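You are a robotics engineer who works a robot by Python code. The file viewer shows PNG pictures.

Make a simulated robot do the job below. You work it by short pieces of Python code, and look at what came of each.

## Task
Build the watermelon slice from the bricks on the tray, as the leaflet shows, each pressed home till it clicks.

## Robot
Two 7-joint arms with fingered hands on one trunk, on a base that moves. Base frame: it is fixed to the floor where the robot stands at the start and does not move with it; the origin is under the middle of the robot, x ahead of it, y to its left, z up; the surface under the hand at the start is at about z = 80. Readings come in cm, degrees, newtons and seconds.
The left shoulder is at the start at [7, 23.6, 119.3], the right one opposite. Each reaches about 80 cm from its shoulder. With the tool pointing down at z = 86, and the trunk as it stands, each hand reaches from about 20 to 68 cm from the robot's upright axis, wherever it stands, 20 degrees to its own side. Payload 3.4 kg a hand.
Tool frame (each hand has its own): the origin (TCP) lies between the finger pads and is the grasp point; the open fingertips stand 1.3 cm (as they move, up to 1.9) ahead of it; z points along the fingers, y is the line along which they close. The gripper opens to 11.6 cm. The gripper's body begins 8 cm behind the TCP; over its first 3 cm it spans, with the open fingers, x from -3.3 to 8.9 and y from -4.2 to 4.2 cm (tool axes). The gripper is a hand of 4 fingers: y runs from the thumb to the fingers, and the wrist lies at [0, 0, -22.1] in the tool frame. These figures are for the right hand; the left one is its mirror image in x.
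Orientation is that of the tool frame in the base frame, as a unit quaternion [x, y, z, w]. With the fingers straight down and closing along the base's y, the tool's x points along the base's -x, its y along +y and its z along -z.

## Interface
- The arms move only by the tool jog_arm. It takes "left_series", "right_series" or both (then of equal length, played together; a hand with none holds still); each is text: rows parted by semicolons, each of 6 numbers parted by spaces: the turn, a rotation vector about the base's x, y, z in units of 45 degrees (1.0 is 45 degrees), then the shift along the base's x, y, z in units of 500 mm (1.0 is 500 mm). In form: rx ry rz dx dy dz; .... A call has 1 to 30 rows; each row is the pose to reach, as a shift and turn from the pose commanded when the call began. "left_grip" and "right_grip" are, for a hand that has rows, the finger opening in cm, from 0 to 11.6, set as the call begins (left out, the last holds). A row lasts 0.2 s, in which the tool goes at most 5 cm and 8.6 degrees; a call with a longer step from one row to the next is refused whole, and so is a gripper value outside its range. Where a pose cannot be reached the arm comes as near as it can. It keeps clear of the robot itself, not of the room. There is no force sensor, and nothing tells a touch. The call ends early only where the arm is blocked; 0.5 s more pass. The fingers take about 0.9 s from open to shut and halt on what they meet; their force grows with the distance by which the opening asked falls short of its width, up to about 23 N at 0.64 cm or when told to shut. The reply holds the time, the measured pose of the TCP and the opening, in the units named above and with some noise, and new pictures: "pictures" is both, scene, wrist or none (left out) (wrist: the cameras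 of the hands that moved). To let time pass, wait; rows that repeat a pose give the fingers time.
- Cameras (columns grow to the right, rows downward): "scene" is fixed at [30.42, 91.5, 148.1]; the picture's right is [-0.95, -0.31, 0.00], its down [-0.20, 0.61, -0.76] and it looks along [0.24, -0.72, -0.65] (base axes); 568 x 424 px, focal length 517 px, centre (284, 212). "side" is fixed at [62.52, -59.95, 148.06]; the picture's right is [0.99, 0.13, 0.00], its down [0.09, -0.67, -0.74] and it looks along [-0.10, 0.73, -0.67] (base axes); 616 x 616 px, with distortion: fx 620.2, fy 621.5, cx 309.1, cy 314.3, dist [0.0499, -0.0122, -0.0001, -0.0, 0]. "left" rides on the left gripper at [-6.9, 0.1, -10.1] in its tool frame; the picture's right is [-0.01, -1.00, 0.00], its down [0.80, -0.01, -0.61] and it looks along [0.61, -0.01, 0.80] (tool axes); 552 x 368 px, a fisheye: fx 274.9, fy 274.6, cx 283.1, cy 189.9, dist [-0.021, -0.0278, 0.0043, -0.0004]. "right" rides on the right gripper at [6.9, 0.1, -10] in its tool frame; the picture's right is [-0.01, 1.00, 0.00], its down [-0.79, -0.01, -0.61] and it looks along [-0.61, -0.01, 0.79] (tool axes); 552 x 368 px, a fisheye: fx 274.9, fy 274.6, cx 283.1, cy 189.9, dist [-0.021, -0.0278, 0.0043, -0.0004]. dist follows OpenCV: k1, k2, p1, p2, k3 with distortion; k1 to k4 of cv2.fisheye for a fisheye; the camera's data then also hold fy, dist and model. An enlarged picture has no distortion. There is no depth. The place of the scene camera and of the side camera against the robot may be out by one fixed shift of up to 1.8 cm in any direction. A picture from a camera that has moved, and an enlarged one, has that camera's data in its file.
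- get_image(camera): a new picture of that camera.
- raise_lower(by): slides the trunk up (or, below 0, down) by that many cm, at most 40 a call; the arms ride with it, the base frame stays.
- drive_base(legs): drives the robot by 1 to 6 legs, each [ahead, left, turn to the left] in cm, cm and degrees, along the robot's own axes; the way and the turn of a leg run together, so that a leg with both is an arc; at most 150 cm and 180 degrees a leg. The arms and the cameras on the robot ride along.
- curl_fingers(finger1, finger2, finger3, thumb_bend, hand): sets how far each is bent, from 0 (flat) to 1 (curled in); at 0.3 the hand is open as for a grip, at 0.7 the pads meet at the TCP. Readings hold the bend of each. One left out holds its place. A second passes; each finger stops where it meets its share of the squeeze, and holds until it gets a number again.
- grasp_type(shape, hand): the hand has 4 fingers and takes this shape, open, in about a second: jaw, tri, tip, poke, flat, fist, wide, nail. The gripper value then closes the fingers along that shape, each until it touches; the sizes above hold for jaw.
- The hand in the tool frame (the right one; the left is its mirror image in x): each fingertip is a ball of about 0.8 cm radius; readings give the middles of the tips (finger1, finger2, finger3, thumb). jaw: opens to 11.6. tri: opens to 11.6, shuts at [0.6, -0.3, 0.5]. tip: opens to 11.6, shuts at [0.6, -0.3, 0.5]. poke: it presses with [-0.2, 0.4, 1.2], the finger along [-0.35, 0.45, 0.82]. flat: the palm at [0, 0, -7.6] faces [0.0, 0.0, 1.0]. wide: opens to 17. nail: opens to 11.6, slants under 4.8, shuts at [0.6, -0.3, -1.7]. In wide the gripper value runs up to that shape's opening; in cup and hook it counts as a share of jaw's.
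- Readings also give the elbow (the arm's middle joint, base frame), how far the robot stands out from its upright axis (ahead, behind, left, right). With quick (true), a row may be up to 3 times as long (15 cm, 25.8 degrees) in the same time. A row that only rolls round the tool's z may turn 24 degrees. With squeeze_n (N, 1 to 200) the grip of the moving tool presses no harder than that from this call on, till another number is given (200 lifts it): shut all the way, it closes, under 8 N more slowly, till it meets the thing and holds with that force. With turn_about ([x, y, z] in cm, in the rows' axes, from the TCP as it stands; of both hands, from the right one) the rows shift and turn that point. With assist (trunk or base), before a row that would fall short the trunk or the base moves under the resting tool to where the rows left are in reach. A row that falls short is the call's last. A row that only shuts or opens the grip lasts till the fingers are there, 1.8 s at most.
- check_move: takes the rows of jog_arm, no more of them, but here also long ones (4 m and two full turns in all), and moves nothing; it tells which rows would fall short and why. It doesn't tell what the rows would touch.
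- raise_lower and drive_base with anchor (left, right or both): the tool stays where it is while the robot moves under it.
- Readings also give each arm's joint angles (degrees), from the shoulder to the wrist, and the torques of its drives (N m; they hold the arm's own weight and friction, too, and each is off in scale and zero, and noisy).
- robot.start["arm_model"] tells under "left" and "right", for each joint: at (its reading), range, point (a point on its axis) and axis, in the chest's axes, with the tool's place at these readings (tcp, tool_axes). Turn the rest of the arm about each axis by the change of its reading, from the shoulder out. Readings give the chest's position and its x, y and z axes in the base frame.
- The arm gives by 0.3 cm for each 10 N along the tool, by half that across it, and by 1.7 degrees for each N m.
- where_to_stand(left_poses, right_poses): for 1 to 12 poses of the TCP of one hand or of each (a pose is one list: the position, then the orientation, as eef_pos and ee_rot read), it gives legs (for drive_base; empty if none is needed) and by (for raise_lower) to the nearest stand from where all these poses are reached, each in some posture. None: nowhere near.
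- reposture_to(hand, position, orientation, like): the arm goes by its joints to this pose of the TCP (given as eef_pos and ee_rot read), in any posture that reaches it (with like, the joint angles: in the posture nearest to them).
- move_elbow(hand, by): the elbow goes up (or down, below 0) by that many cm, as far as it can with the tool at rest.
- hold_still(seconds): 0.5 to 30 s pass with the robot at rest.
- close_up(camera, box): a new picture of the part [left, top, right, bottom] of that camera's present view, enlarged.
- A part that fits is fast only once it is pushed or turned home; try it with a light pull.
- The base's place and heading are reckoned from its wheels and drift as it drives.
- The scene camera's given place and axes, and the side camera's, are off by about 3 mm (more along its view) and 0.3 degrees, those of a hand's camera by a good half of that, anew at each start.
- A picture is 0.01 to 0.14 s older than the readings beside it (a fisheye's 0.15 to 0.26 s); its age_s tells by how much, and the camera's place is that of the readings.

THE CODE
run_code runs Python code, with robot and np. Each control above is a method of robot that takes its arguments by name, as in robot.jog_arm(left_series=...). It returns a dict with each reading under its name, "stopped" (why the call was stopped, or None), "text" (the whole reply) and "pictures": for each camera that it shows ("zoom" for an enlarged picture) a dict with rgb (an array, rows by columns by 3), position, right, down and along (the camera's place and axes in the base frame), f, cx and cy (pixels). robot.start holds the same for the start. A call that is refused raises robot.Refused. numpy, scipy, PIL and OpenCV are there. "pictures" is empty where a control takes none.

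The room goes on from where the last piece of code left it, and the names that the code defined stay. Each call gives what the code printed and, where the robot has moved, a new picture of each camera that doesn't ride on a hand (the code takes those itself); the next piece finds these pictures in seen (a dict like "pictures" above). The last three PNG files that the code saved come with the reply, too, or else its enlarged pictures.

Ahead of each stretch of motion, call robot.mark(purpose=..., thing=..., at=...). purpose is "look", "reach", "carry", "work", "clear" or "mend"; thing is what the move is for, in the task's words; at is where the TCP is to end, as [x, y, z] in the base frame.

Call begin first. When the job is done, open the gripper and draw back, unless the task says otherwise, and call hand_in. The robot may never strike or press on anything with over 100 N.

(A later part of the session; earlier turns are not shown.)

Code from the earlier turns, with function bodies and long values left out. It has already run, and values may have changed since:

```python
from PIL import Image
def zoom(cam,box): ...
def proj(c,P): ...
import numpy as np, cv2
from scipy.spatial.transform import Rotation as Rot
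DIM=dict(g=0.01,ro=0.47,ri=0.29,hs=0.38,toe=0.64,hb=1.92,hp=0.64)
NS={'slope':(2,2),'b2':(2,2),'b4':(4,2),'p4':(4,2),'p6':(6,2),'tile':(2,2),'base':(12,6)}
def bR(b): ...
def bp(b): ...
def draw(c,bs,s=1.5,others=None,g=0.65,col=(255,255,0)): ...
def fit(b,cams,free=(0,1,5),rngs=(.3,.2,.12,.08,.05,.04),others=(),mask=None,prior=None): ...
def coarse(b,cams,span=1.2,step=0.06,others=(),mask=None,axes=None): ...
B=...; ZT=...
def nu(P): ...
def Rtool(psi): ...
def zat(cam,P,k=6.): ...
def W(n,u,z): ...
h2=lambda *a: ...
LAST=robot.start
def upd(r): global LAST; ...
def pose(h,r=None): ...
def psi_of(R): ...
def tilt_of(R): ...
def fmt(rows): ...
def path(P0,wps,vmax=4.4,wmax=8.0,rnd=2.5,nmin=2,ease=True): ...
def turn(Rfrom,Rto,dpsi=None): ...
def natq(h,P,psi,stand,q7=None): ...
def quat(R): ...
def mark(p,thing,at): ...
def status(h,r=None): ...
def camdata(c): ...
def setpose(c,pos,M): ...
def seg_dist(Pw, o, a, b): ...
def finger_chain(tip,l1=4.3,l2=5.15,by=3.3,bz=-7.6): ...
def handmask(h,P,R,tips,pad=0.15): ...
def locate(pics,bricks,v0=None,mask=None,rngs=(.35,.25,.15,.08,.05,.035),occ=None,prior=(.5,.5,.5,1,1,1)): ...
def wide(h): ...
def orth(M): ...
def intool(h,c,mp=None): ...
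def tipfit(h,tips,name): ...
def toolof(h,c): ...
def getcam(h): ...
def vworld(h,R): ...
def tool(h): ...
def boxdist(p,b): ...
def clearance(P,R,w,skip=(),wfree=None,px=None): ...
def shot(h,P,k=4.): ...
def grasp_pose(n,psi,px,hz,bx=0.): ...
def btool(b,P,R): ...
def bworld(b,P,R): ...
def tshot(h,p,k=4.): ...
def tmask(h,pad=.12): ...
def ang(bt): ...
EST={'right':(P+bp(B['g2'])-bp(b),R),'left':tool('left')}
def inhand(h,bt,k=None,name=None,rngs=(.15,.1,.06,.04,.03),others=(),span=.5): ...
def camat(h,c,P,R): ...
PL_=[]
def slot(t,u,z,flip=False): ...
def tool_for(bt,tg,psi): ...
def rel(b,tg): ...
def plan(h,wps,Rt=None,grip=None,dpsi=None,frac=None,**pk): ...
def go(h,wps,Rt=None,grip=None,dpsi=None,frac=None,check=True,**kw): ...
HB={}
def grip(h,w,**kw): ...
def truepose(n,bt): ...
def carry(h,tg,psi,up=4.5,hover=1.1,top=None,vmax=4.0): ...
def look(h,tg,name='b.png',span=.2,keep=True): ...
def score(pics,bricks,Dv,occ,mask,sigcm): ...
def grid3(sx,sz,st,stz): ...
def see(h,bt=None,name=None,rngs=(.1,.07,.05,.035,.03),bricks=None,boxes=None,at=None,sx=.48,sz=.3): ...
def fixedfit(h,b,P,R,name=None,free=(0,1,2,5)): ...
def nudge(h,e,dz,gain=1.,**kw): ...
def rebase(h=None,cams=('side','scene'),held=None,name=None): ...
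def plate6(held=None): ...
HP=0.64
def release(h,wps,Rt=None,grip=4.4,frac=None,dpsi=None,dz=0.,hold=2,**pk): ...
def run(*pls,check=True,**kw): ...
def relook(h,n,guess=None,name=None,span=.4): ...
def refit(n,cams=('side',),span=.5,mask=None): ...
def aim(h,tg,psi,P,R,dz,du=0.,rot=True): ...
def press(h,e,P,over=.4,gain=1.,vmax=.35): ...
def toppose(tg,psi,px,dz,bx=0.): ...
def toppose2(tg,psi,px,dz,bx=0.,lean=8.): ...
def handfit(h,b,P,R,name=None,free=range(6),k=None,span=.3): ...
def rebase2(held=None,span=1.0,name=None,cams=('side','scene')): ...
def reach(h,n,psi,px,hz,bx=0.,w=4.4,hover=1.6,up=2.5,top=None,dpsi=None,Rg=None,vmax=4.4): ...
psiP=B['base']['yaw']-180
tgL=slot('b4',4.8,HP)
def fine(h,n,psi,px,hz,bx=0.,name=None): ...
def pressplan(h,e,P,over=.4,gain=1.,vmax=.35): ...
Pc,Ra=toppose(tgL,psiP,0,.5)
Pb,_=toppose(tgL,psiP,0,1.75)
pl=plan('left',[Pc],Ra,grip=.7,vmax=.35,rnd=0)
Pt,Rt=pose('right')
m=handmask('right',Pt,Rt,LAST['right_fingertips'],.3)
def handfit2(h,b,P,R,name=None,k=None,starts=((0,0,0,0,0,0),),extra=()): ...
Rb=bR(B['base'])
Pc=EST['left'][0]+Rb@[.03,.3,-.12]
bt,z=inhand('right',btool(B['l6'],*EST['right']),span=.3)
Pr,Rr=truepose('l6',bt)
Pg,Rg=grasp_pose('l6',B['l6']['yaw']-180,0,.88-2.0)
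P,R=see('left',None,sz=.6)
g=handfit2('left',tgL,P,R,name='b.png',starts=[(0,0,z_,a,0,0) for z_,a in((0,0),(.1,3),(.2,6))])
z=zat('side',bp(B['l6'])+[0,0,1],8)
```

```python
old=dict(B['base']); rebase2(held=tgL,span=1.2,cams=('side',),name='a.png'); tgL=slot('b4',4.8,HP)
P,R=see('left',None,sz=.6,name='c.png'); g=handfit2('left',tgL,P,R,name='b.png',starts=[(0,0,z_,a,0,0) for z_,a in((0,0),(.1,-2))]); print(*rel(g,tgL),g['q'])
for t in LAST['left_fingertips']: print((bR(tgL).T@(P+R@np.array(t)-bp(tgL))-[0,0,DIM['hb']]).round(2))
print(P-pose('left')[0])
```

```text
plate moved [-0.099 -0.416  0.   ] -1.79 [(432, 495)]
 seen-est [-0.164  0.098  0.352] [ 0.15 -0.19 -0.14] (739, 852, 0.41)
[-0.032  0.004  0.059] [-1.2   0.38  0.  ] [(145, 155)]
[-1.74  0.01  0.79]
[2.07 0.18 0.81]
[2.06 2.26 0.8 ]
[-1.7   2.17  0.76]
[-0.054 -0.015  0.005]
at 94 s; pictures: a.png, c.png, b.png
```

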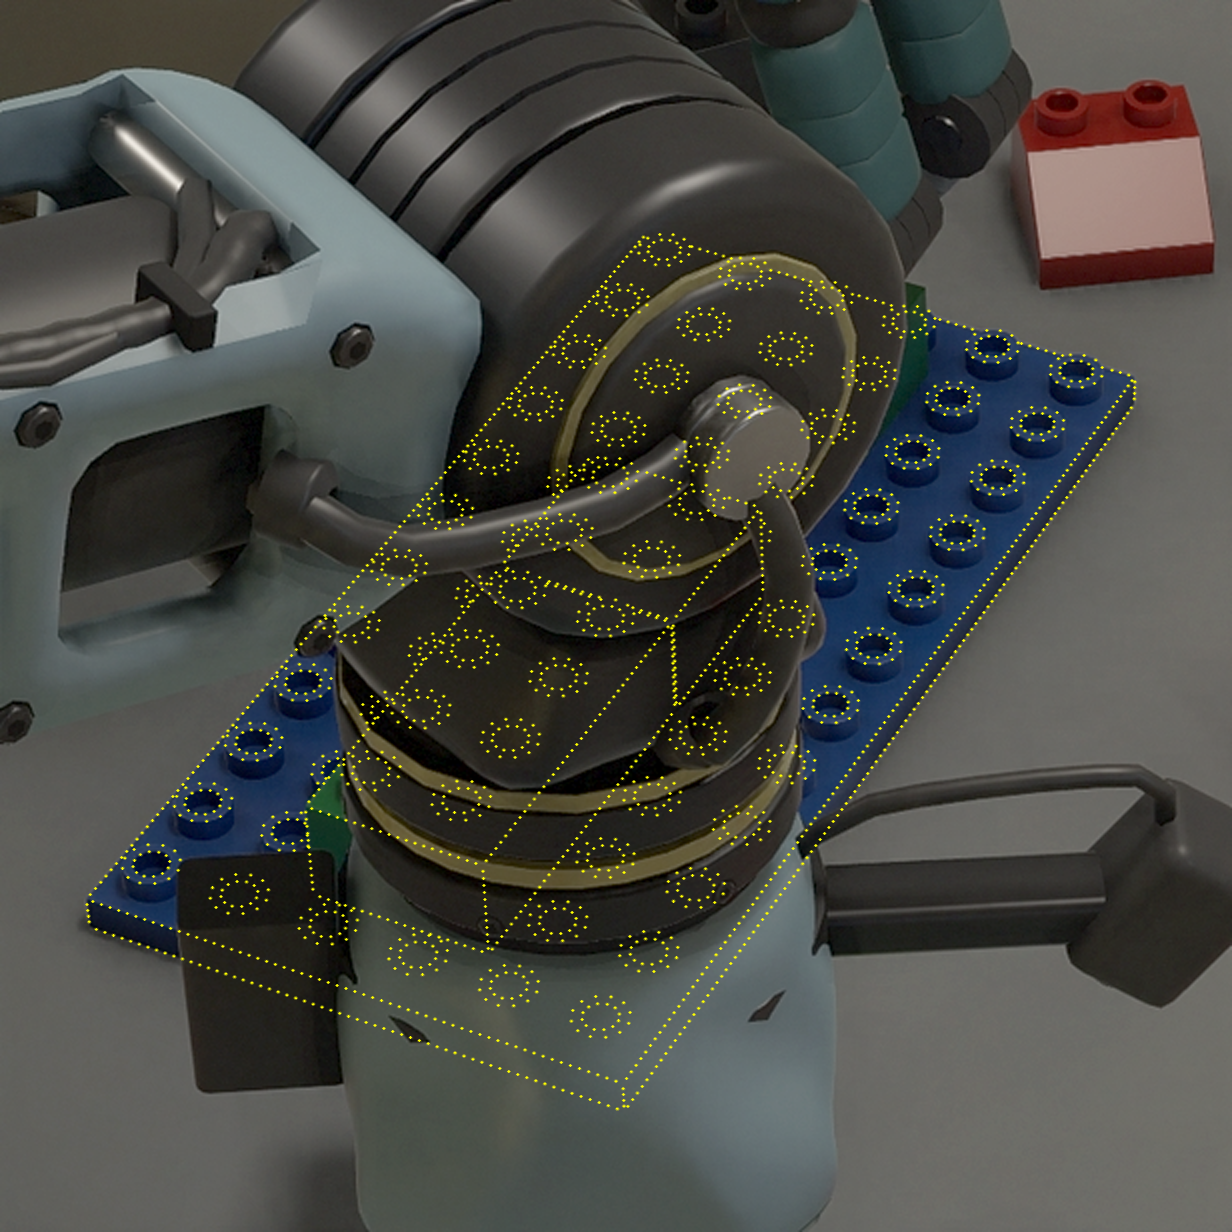

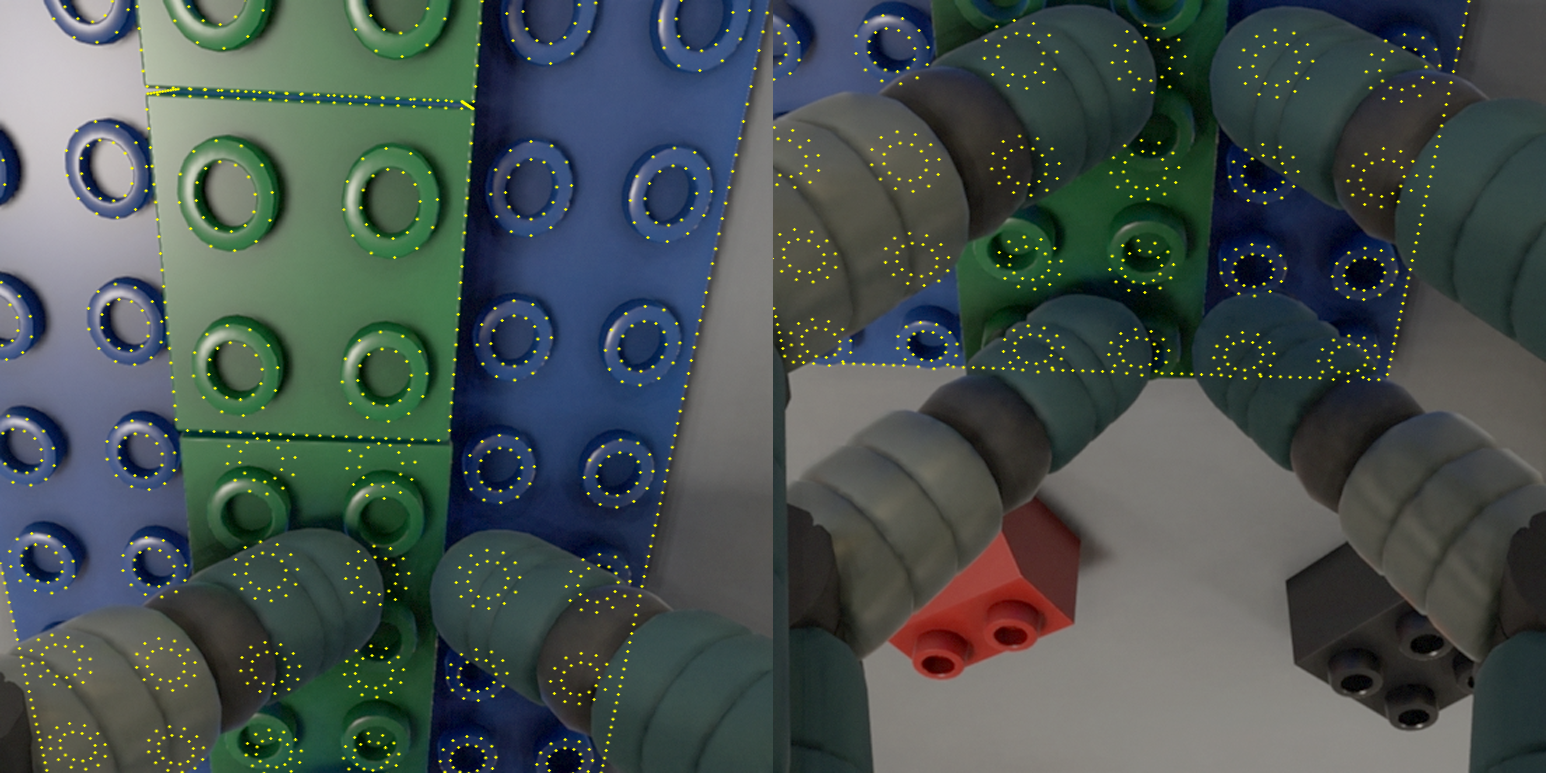

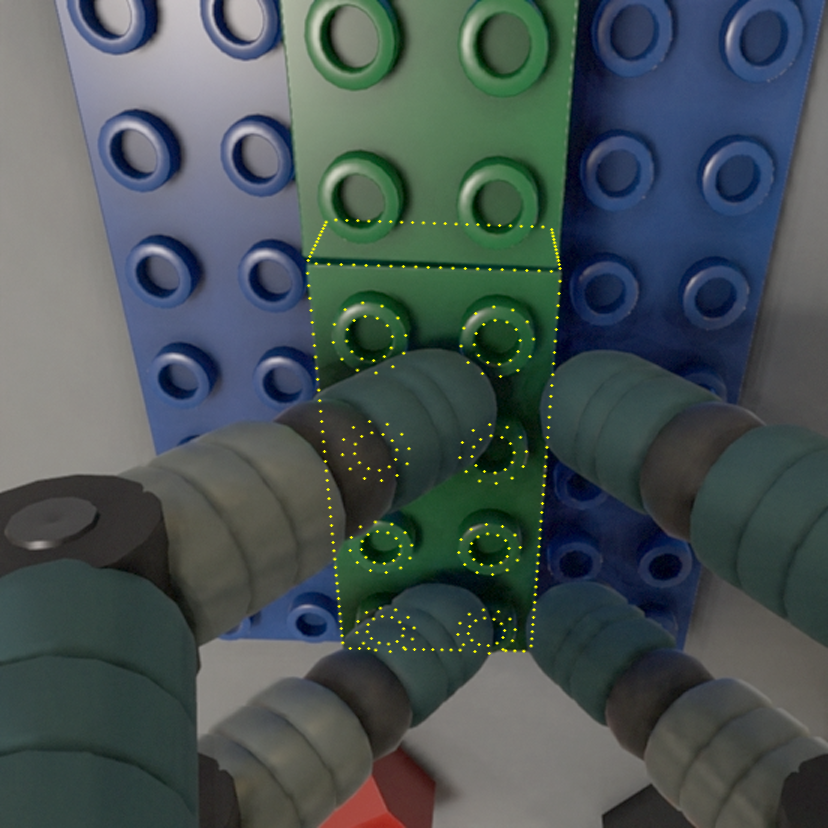

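```python
Rb=bR(B['base']); Pc=EST['left'][0]+Rb@[0,-.05,-.25]; Pu=Pc+[0,0,1.6]+Rb@[0,-.3,0]; mark('work','green 2x4 brick',Pc)
pl=plan('left',[Pu],vmax=.9,rnd=0); P0=EST['left'][0]; pl['pre']=[(np.zeros(3),(Pc-P0)*f_) for f_ in(.6,1,1)]; pl['K']=[(Pc,np.zeros(3))]+pl['K']; pl['P']=P0
# rows after the push start from the pushed pose
rows=pl['pre']+[(np.zeros(3),Pc-P0+(Pu-Pc)*f_) for f_ in(.3,.7,1)]
r=upd(robot.jog_arm(left_series=fmt(rows),right_series=fmt([(np.zeros(3),np.array([0,0,-.1]))]*len(rows)))); EST['left']=(Pu,EST['left'][1]); EST['right']=(EST['right'][0]+[0,0,-.1],EST['right'][1])
status('left'); status('right')
rebase2(held=tgL,span=.8,cams=('side',)); tgL=slot('b4',4.8,HP)
P,R=see('left',None,sz=.4); g=handfit2('left',tgL,P,R,name='b.png',starts=[(0,0,z_,a,0,0) for z_,a in((0,0),(.2,0))]); print(*rel(g,tgL),g['q'])
mark('reach','lime 2x6 plate',EST['right'][0])
grip('right',0,squeeze_n=5); status('right'); relook('right','l6',name='a.png')
z=zat('side',bp(B['l6'])+[0,0,1],8); Image.fromarray(z['rgb']).save('c.png')
```

```text
left t 96.1 P [48.81 20.91 85.63] psi -106.26 tilt [0.25 0.05] w 0.83 q [52.7, 28.1, -75.3, 116.2, 58.5, -99.9, 80.9] 
   tq [9.89, -1.18, 5.62, 3.03, 0.05, 0.0, 0.01] tips [[-1.9, 1.18, 0.42], [1.91, 1.13, 0.47], [1.94, -1.15, 0.44], [-1.82, -1.17, 0.46]]
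right t 96.1 P [50.58 -1.56 80.24] psi -167.37 tilt [ 0.01 -0.11] w 4.18 q [63.4, 45.2, -87.9, 104.1, 67.3, -78.3, 122.2] 
   tq [6.9, 0.97, 3.25, 2.24, -0.28, 0.19, 0.2] tips [[1.94, 2.67, -1.5], [-1.89, 2.65, -1.56], [-1.88, -2.64, -1.51], [1.93, -2.69, -1.48]]
 plate moved [ 0.002 -0.002  0.   ] -0.02 [(453, 512)]
 seen-est [-0.269  0.1   -0.13 ] [ 0.16  0.07 -0.18] (839, 999, 0.37)
[-0.028  0.     0.029] [ 0.02  0.28 -0.02] [(169, 182)]
right grip 0 -> 2.32 t 96.9 [[1.9, 1.97, -1.69], [-1.78, 2.02, -1.63], [-1.88, -1.97, -1.72], [1.91, -1.89, -1.76]]
right t 96.9 P [50.58 -1.55 80.27] psi -167.37 tilt [ 0.01 -0.11] w 2.32 q [63.4, 45.2, -87.9, 104.1, 67.3, -78.4, 122.3] 
   tq [6.55, 1.39, 2.69, 2.91, -0.07, 0.32, 0.2] tips [[1.9, 1.97, -1.69], [-1.78, 2.02, -1.63], [-1.88, -1.97, -1.72], [1.91, -1.89, -1.76]]
 held [ 0.    -0.019 -0.775] [-0.3  -0.28  0.22] [(377, 398)]
  tips on brick [[1.9, -1.99, 0.91], [-1.78, -2.05, 0.84], [-1.89, 1.94, 0.95], [1.9, 1.87, 1.0]]
at 97 s; pictures: scene, side, b.png, a.png, c.png
```

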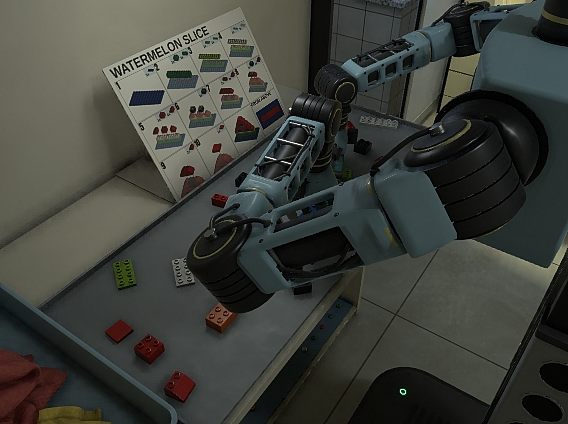

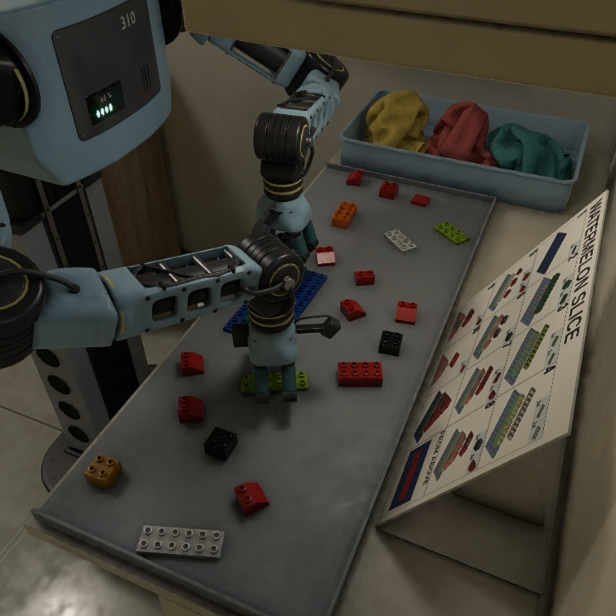

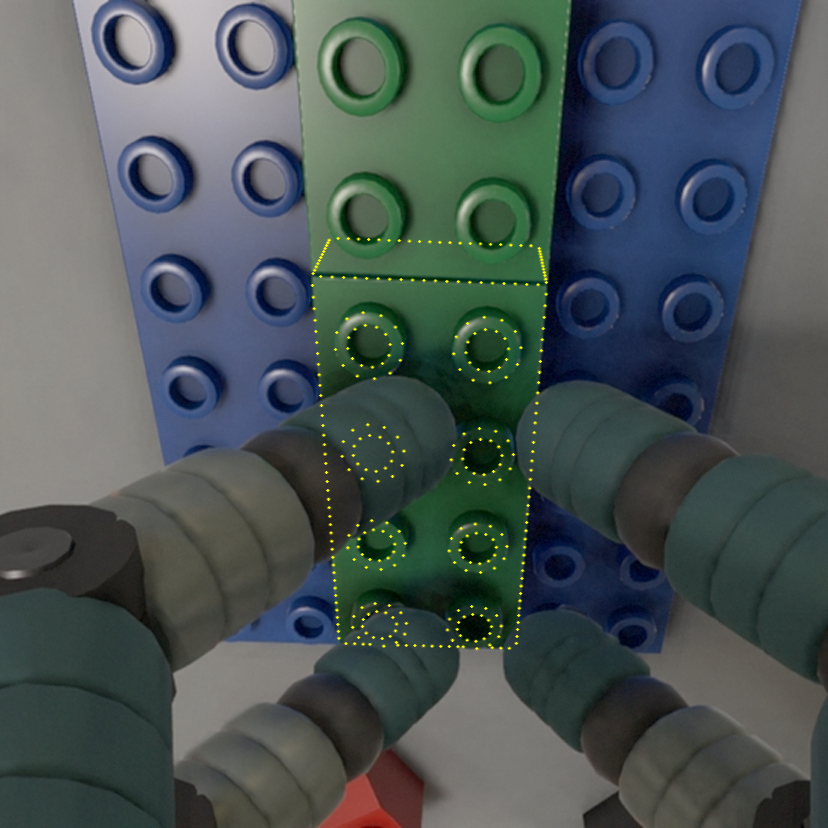

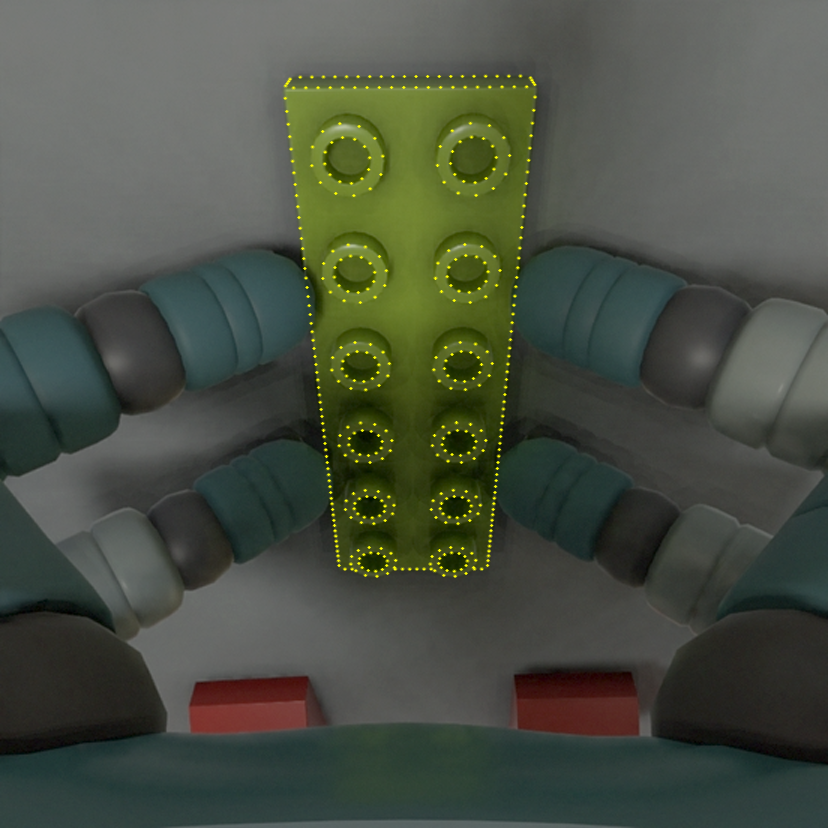

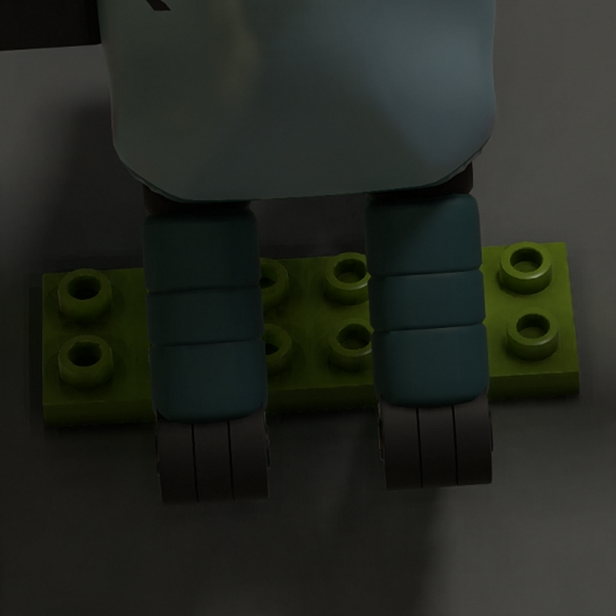

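```python
PL_.append(dict(tgL)); EST['left']=(P,EST['left'][1])
Pr=EST['right'][0]+[0,0,1.7]; mark('carry','lime 2x6 plate',Pr)
go('right',[Pr],vmax=.8); status('right'); relook('right','l6',guess=HB['right'],name='a.png')
z=zat('side',bp(B['l6'])+[0,0,1],8); Image.fromarray(z['rgb']).save('c.png')
```

```text
right 4 rows t=98.1 read-est [ 0.18  0.   -0.1 ] [ 0.02 -0.23  0.16] w 1.6
right t 98.1 P [50.53 -1.57 81.84] psi -167.48 tilt [ 0.02 -0.23] w 1.6 q [64.6, 46.0, -86.7, 106.0, 68.6, -80.4, 122.6] 
   tq [8.0, 0.9, 3.17, 3.22, -0.06, 0.16, 0.18] tips [[1.89, 1.71, -1.75], [-1.96, 1.65, -1.58], [-1.87, -1.76, -1.68], [1.92, -1.43, -1.81]]
 held [ 0.013 -0.124 -0.472] [-0.07 -0.48 -0.22] [(323, 342)]
  tips on brick [[1.86, -1.84, 1.29], [-1.99, -1.77, 1.09], [-1.89, 1.64, 1.19], [1.9, 1.3, 1.36]]
at 98 s; pictures: scene, side, a.png, c.png
```

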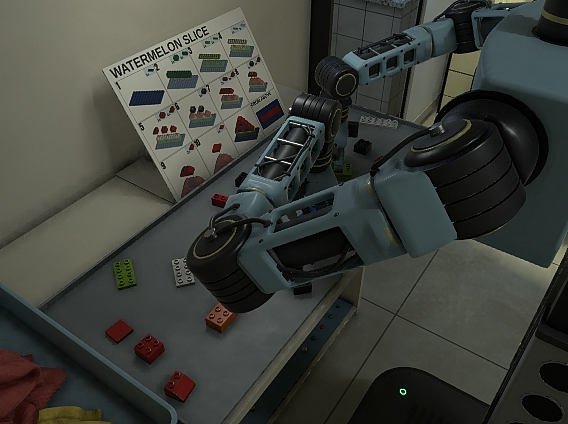

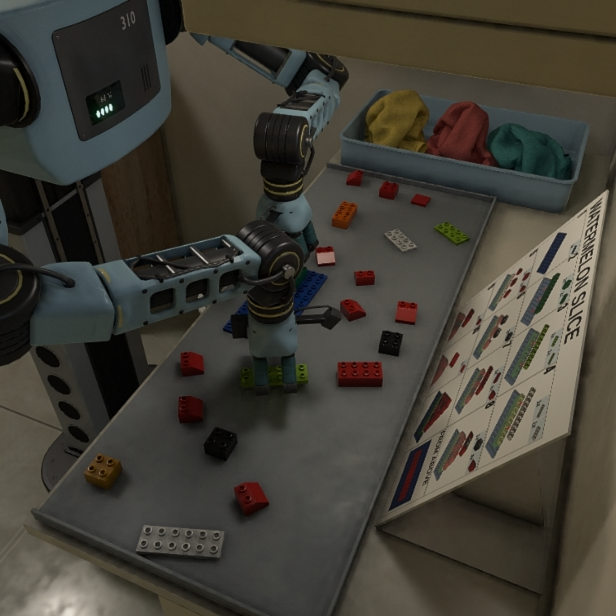

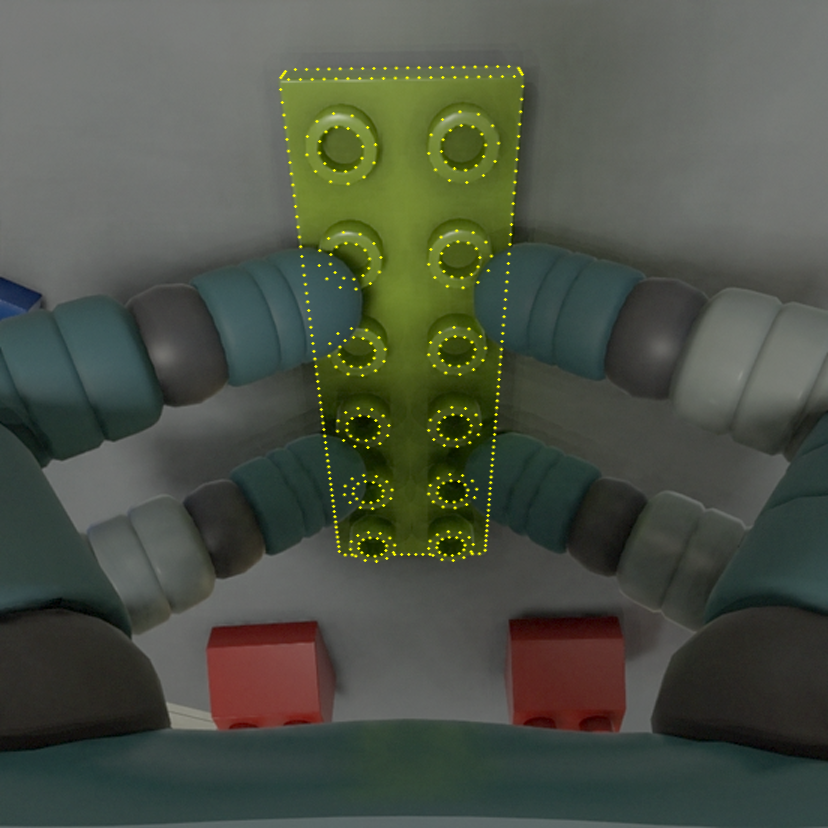

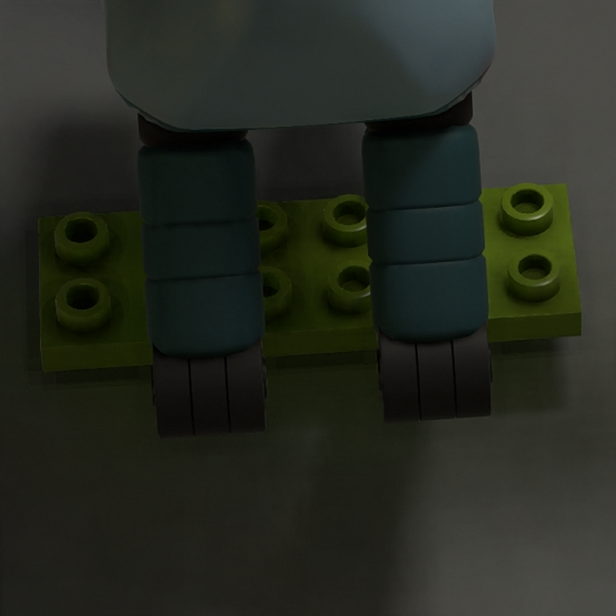

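```python
r=upd(robot.hold_still(seconds=0.5)); status('right'); relook('right','l6',guess=HB['right'],name='a.png')
import glob,os; print(os.getcwd(),len(glob.glob('*.png')),sorted(glob.glob('*.png'))[-30:])
z=zoom('right',[225,130,341,246]); Image.fromarray(np.clip(z['rgb']*2.2,0,255).astype('uint8')).resize((1000,1000)).save('b.png')
```

```text
right t 98.6 P [50.52 -1.57 81.84] psi -167.37 tilt [ 0.01 -0.11] w 1.6 q [64.6, 46.0, -86.7, 105.9, 68.6, -80.4, 122.6] 
   tq [7.26, 0.19, 3.27, 2.72, -0.11, 0.21, 0.06] tips [[1.89, 1.71, -1.75], [-1.96, 1.65, -1.58], [-1.87, -1.76, -1.68], [1.92, -1.43, -1.81]]
 held [ 0.012 -0.122 -0.467] [-0.1  -0.48 -0.25] [(318, 342)]
  tips on brick [[1.86, -1.84, 1.29], [-1.99, -1.77, 1.09], [-1.88, 1.64, 1.2], [1.9, 1.3, 1.36]]
/workdir/runs/start0 5 ['a.png', 'b.png', 'c.png', 'left.png', 'right.png']
at 99 s; pictures: scene, side, a.png, b.png
```

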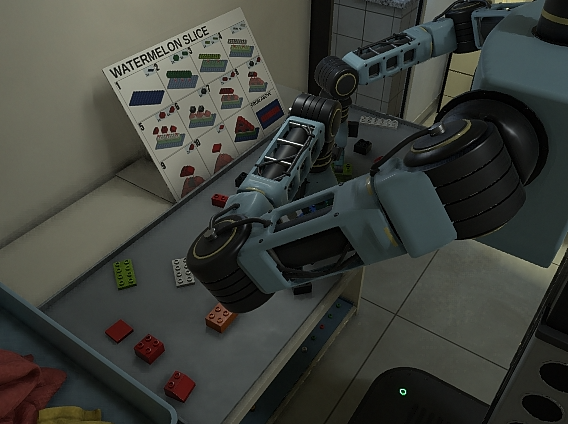

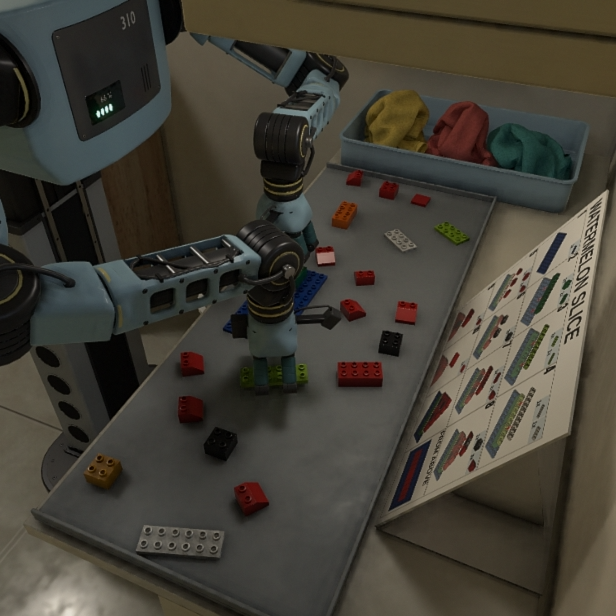

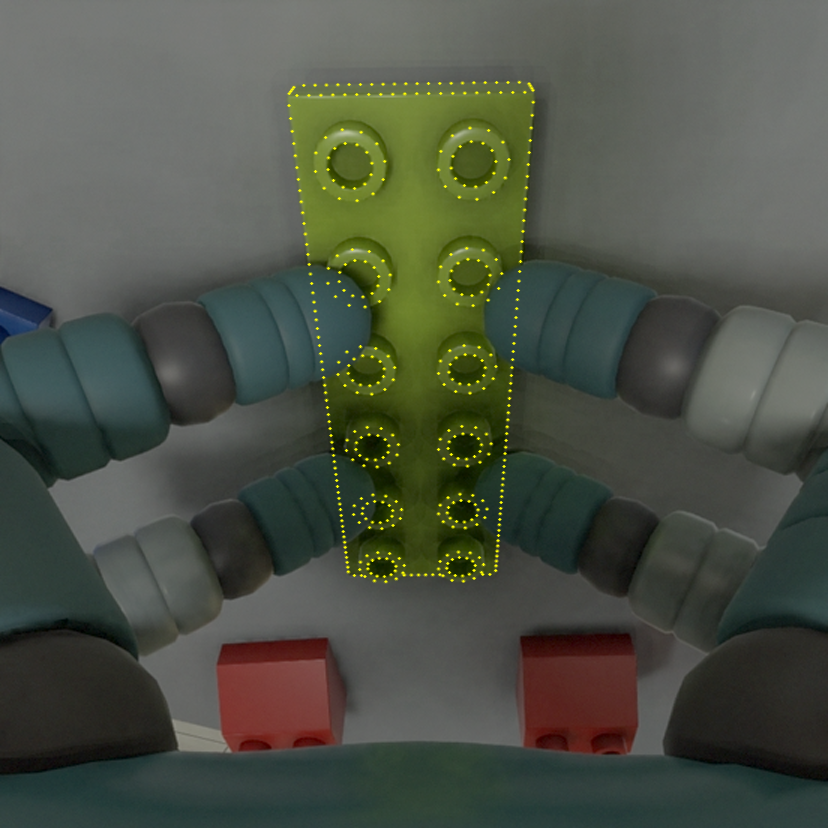

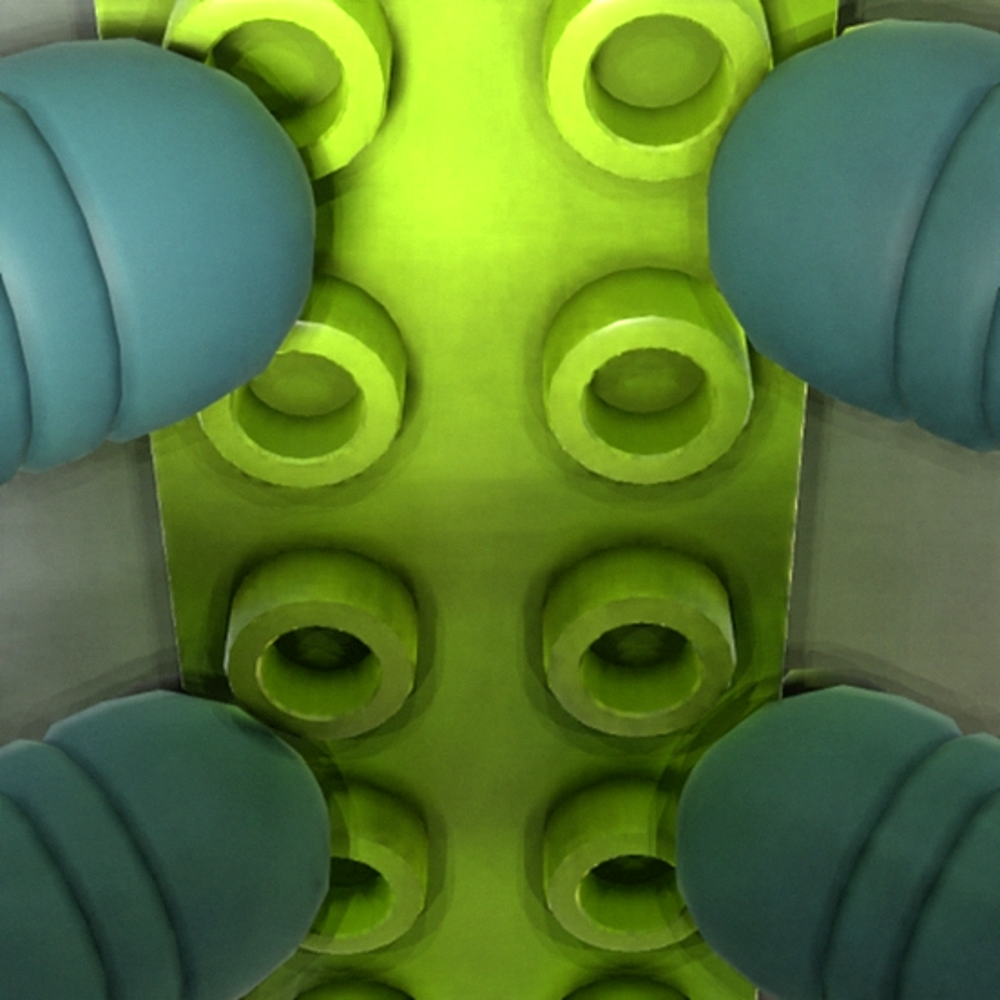

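```python
def clear2(P,R,yt,zt,skip=(),yt2=None):
    out=[]
    for x in(1.9,-1.9):
        for s in(1,-1):
            b_,k,t=[P+R@p for p in finger_chain([x,s*yt,zt])]
            for p,rad in((t,.85),(t*.75+k*.25,.9),((t+k)/2,.95),(t*.25+k*.75,1.),(k,1.15)):
                q=nu(p)
                for n,b in B.items():
                    if n not in skip: out.append((round(boxdist(p,b)-rad,2),n))
                dz=max(0,q[2]-ZT-1.2)
                out+=[(round(np.hypot(max(q[1]+17.4,0),dz)-rad,2),'rimR'),(round(np.hypot(max(73.7-q[1],0),dz)-rad,2),'rimL'),(round(np.hypot(max(68.2-q[0],0),max(0,q[2]-ZT-1.5))-rad,2),'rimB'),
                      (round(np.hypot(max(74.9-q[1],0),max(0,q[2]-87.7))-rad,2),'bin'),(round(70-q[0]-rad,2),'leaflet')]
    o={}
    for d,n in sorted(out): o.setdefault(n,float(d))
    return list(o.items())[:4]
B.pop('l6')
refit('l4'); refit('w4')
for n in('l4','w4','w6'):
    Pg,Rg=grasp_pose(n,B[n]['yaw'],0,.8-2.0); print(n,nu(bp(B[n])),clear2(Pg,Rg,2.66,-1.5,skip=[n]))
    P_,R_=Pg,Rg
for ps in(-49.8,-229.8):
    Pg,Rg=grasp_pose('l4',ps,0,-1.2); print(ps,nu(Pg+Rg@[-8.9,0,-10]))
```

```text
l4 moved [0.   0.01 0.  ] 0.02 [(350, 356)]
w4 moved [0. 0. 0.] -0.01 [(319, 360)]
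l4 [63.59  59.057 80.958] [('leaflet', -0.02), ('rimB', 0.1), ('w4', 2.38), ('ti', 7.22)]
w4 [55.382 52.832 80.958] [('l4', 2.43), ('sF', 3.82), ('or', 5.39), ('sG', 5.57)]
w6 [ 49.554 -14.057  80.958] [('rimR', -0.63), ('sC', 2.39), ('k1', 4.09), ('ye', 7.32)]
-49.8 [70.947 54.049 90.258]
-229.8 [56.233 64.066 90.258]
at 99 s; pictures: 516_zoom.png, 517_zoom.png
```

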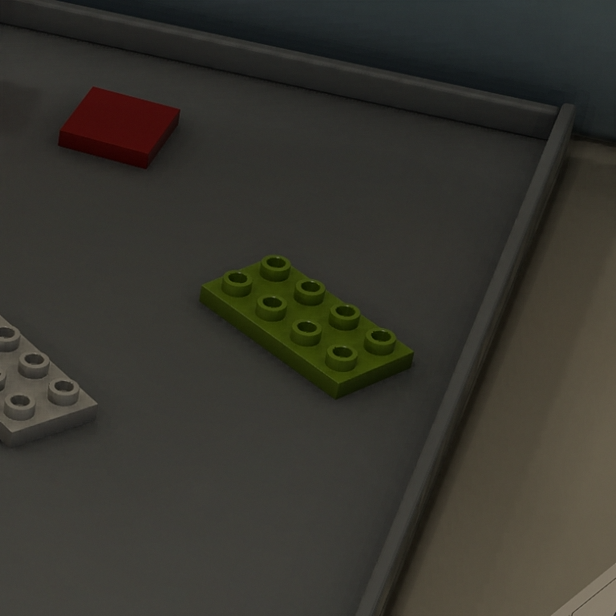

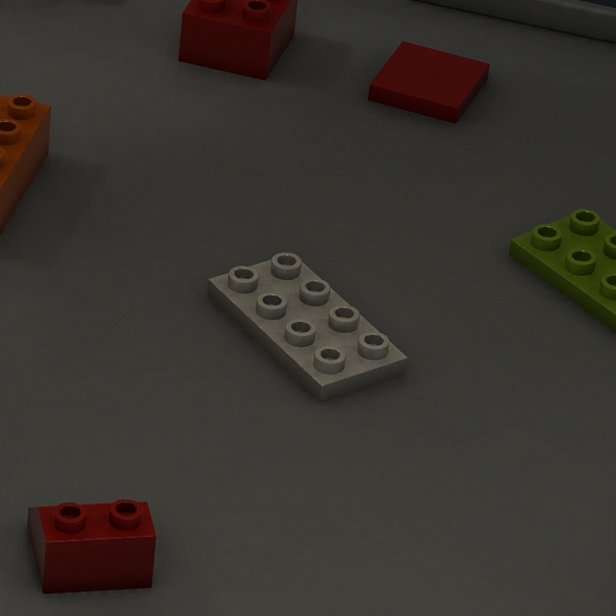

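```python
def ray(c,u,v):
    d=np.array(c['right'])*(u-c['cx'])/c['f']+np.array(c['down'])*(v-c['cy'])/c['f']+np.array(c['along']); return np.array(c['position']),d/np.linalg.norm(d)
def onz(c,u,v,z):
    o,d=ray(c,u,v); return o+d*(z-o[2])/d[2]
z=zat('side',bp(B['l4'])+[0,0,1],4); im=np.clip(z['rgb']*2.2,0,255).astype('uint8').copy()
for n_,col in((68.2,(255,255,0)),):
    for zz,cc in((ZT,(255,255,0)),(ZT+1.2,(0,255,255))):
        for p in proj(z,np.array([W(n_,u_,zz) for u_ in np.arange(45,74,.5)])): cv2.circle(im,tuple(p.astype(int)),1,cc,-1)
Image.fromarray(im).resize((1100,1100)).save('a.png')
z2=zat('scene',W(72,45,88),2); Image.fromarray(np.clip(z2['rgb']*1.6,0,255).astype('uint8')).resize((1136,848)).save('b.png')
z3=zat('side',W(74,45,90),2.5); Image.fromarray(np.clip(z3['rgb']*1.6,0,255).astype('uint8')).resize((1232,1232)).save('c.png')
```

```text
at 99 s; pictures: a.png, b.png, c.png
```

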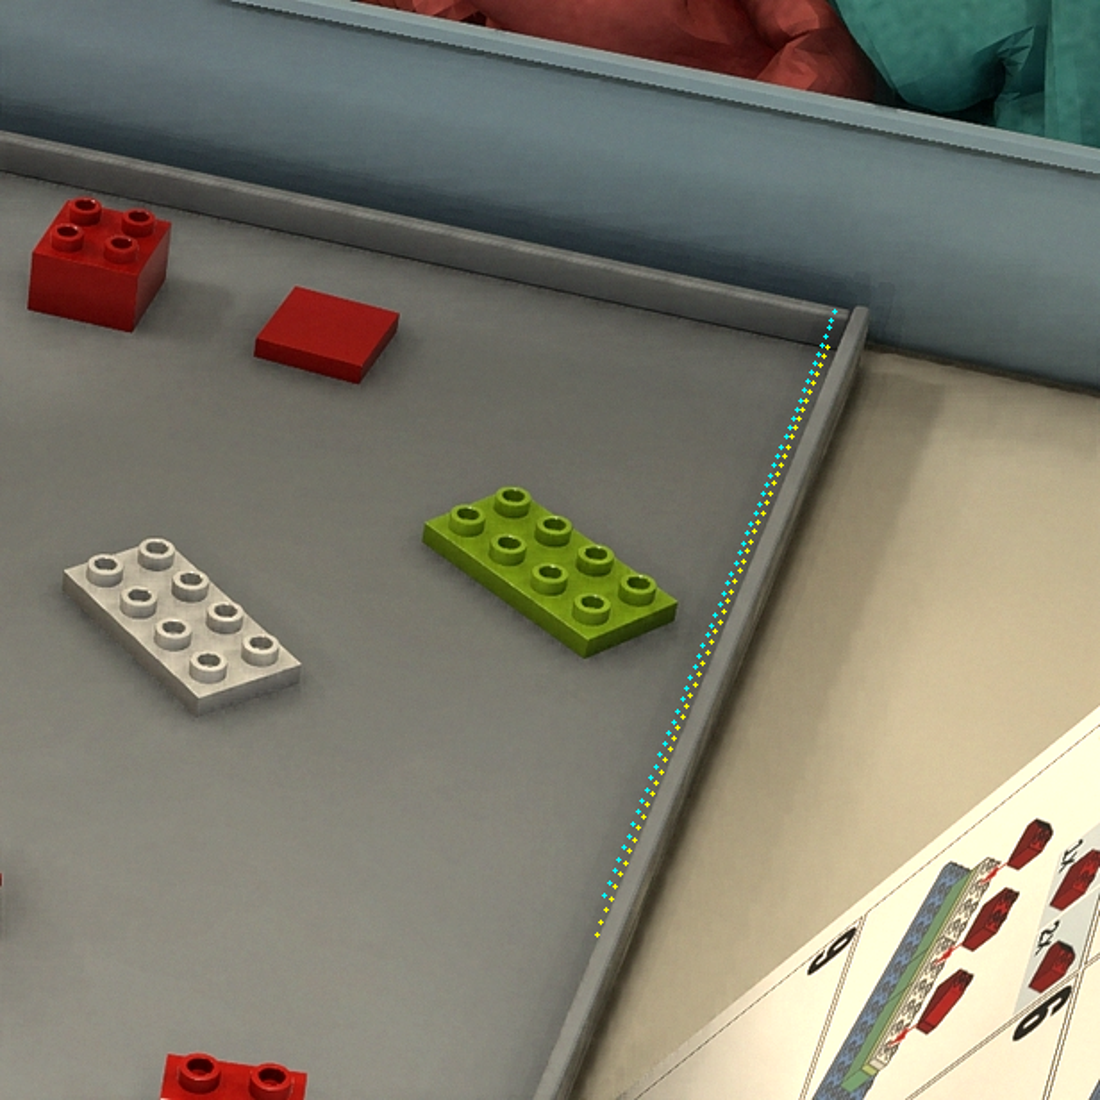

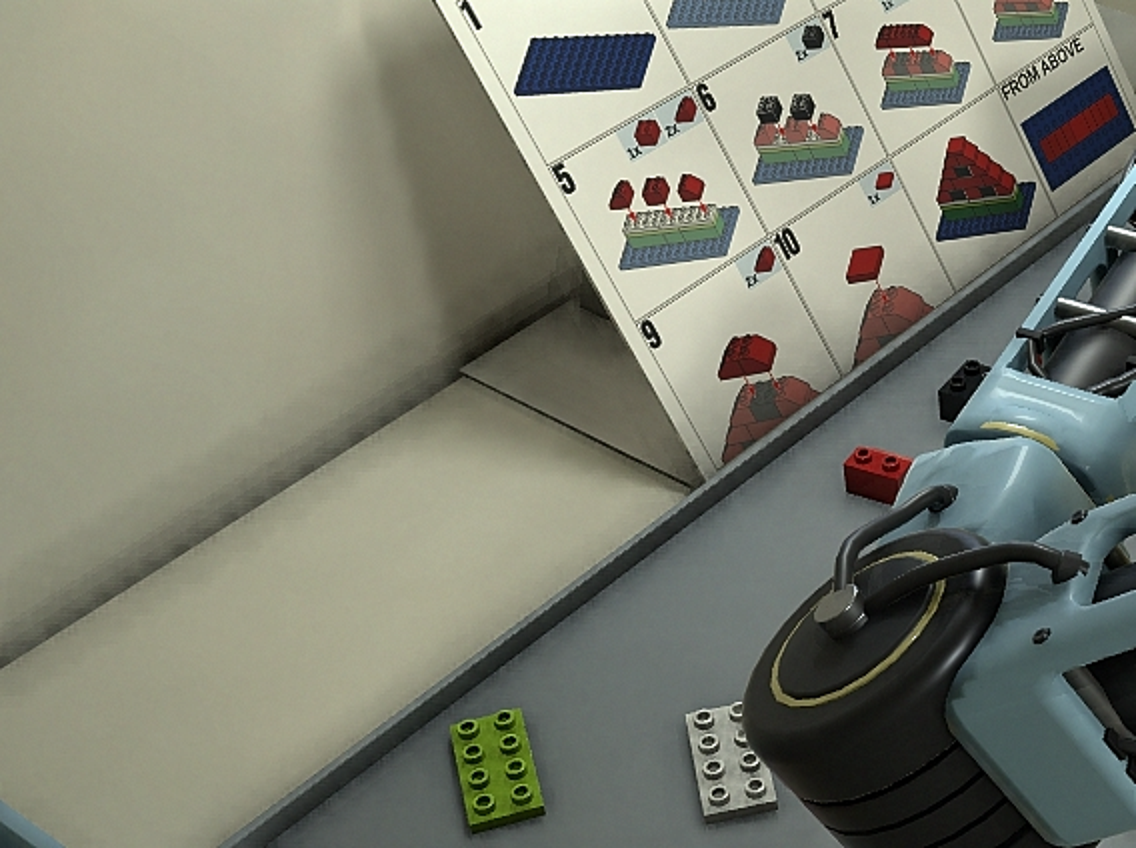

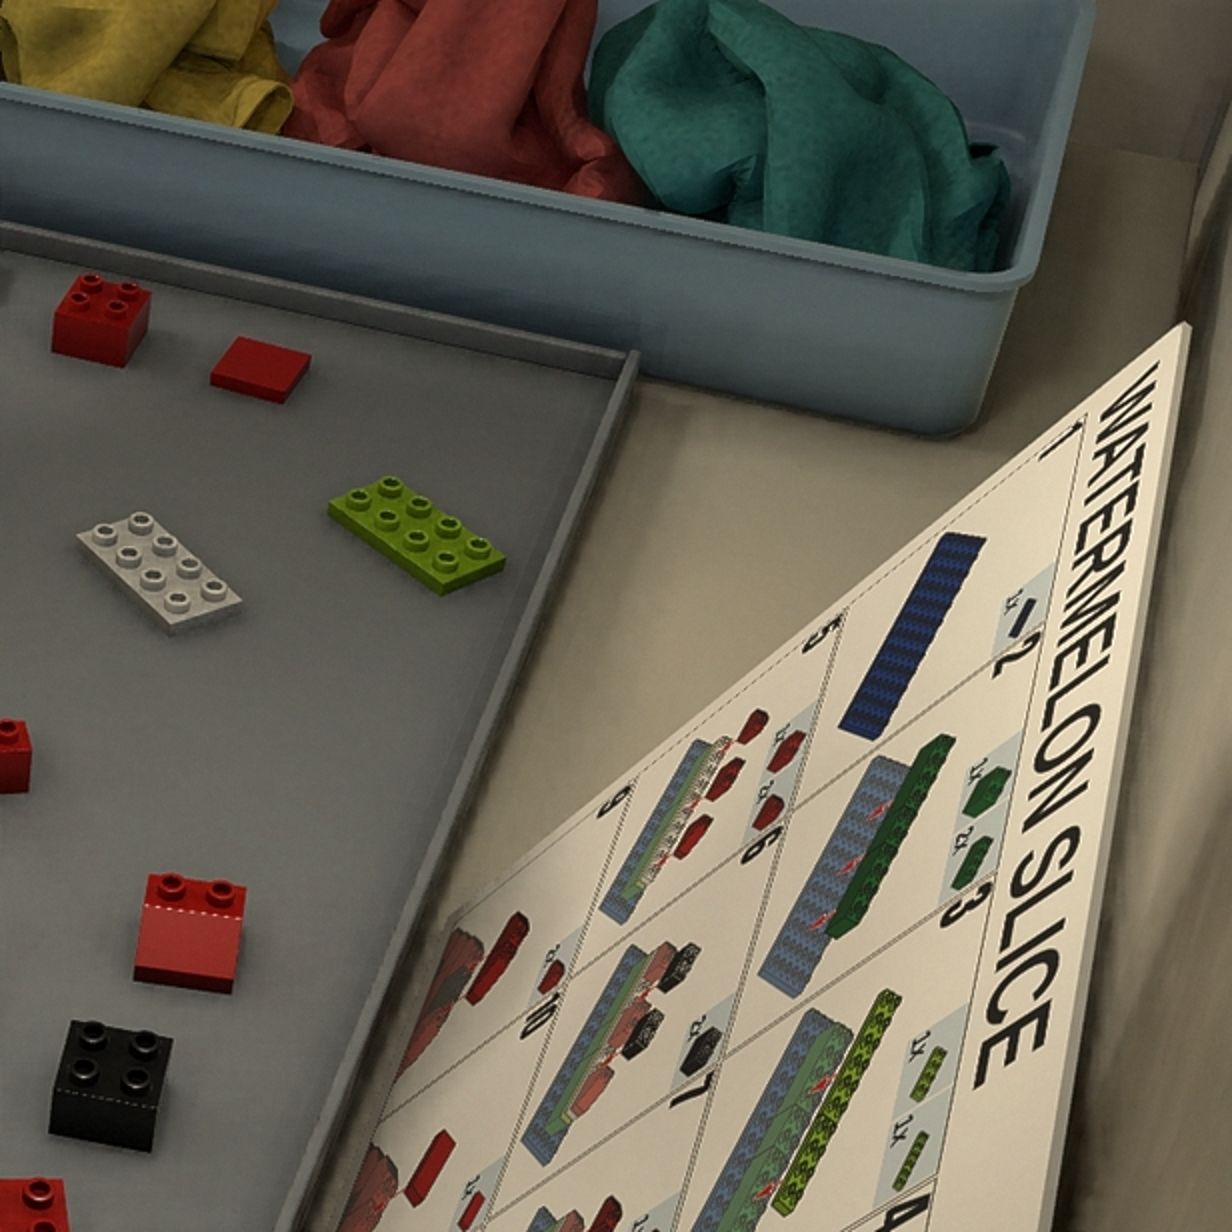

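```python
ZN=-2.0   # nail shape: the tips stand 2.0 cm farther back than in jaw
def carry2(h,tg,psi,hover=1.1,clear=2.0,top=None,vmax=3.4,du=0.,dpsi=None,lift=2.):
    P,R=EST[h]; Pt,Rt=tool_for(HB[h],tg,psi); Pt=Pt+bR(B['base'])@[du,0,0]; zt=max(P[2]+lift,Pt[2]+hover+clear,top or 0)
    a=P.copy(); a[2]=zt; b=Pt.copy(); b[2]=zt
    return plan(h,[a,b,Pt+[0,0,hover]],Rt,frac=[0.05,1,1],vmax=vmax,dpsi=dpsi,rnd=2.)
def reach2(h,n,psi,px,hz,bx=0.,w=4.4,hover=1.6,up=2.,top=None,dpsi=None,vmax=4.4,over=2.5):
    P,R=EST[h]; Pg,Rg_=grasp_pose(n,psi,px,hz,bx)
    a=P.copy(); a[2]=max(P[2]+up,top or 0,Pg[2]+hover+over); b=Pg.copy(); b[2]=max(Pg[2]+hover+over,min(a[2],Pg[2]+hover+over+2))
    return plan(h,[a,b,Pg+[0,0,hover]],Rg_,grip=w,frac=[.05,1,1],dpsi=dpsi,vmax=vmax)
psiP=B['base']['yaw']-180; tgR=slot('p6',3.2,2.56)
Pg,_=grasp_pose('l4',B['l4']['yaw'],0,.8+ZN,-.2); mark('reach','lime 2x4 plate',Pg)
upd(robot.grasp_type(shape='nail',hand='left'))
pl=reach2('left','l4',B['l4']['yaw'],0,.8+ZN,bx=-.2,w=4.2,hover=1.8,up=1.)
pr=carry2('right',tgR,psiP,hover=1.1)
mark('carry','lime 2x6 plate',pr['end'][0])
run(pl,pr); status('right')
P,R,e=look('right',tgR,span=.3)
```

```text
left 11 rows t=103.0 read-est [0.24 0.04 0.  ] [-0.05 -0.1  -0.01] w 4.23
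right 11 rows t=103.0 read-est [ 0.21 -0.02 -0.15] [-0.15 -0.41  0.09] w 1.59
right t 103.0 P [49.12 19.04 84.  ] psi -107.98 tilt [ 0.34 -0.46] w 1.59 q [69.7, 14.3, -93.6, 102.0, 68.4, -85.3, 91.1] 
   tq [7.39, -2.14, 3.43, 2.46, -0.17, 0.21, 0.2] tips [[1.89, 1.71, -1.75], [-1.9, 1.63, -1.67], [-1.87, -1.76, -1.68], [1.92, -1.43, -1.81]]
 held [ 0.032 -0.13  -0.503] [ 0.3  -0.37 -0.34] [(325, 342)]
 seen-est [ 0.101 -0.081 -0.07 ] [ 0.15 -0.32  0.07] (1142, 1158, 0.3)
 off slot [-0.028 -0.11   1.066] [ 0.15 -0.34  0.16]
at 103 s; pictures: scene, side, b.png
```

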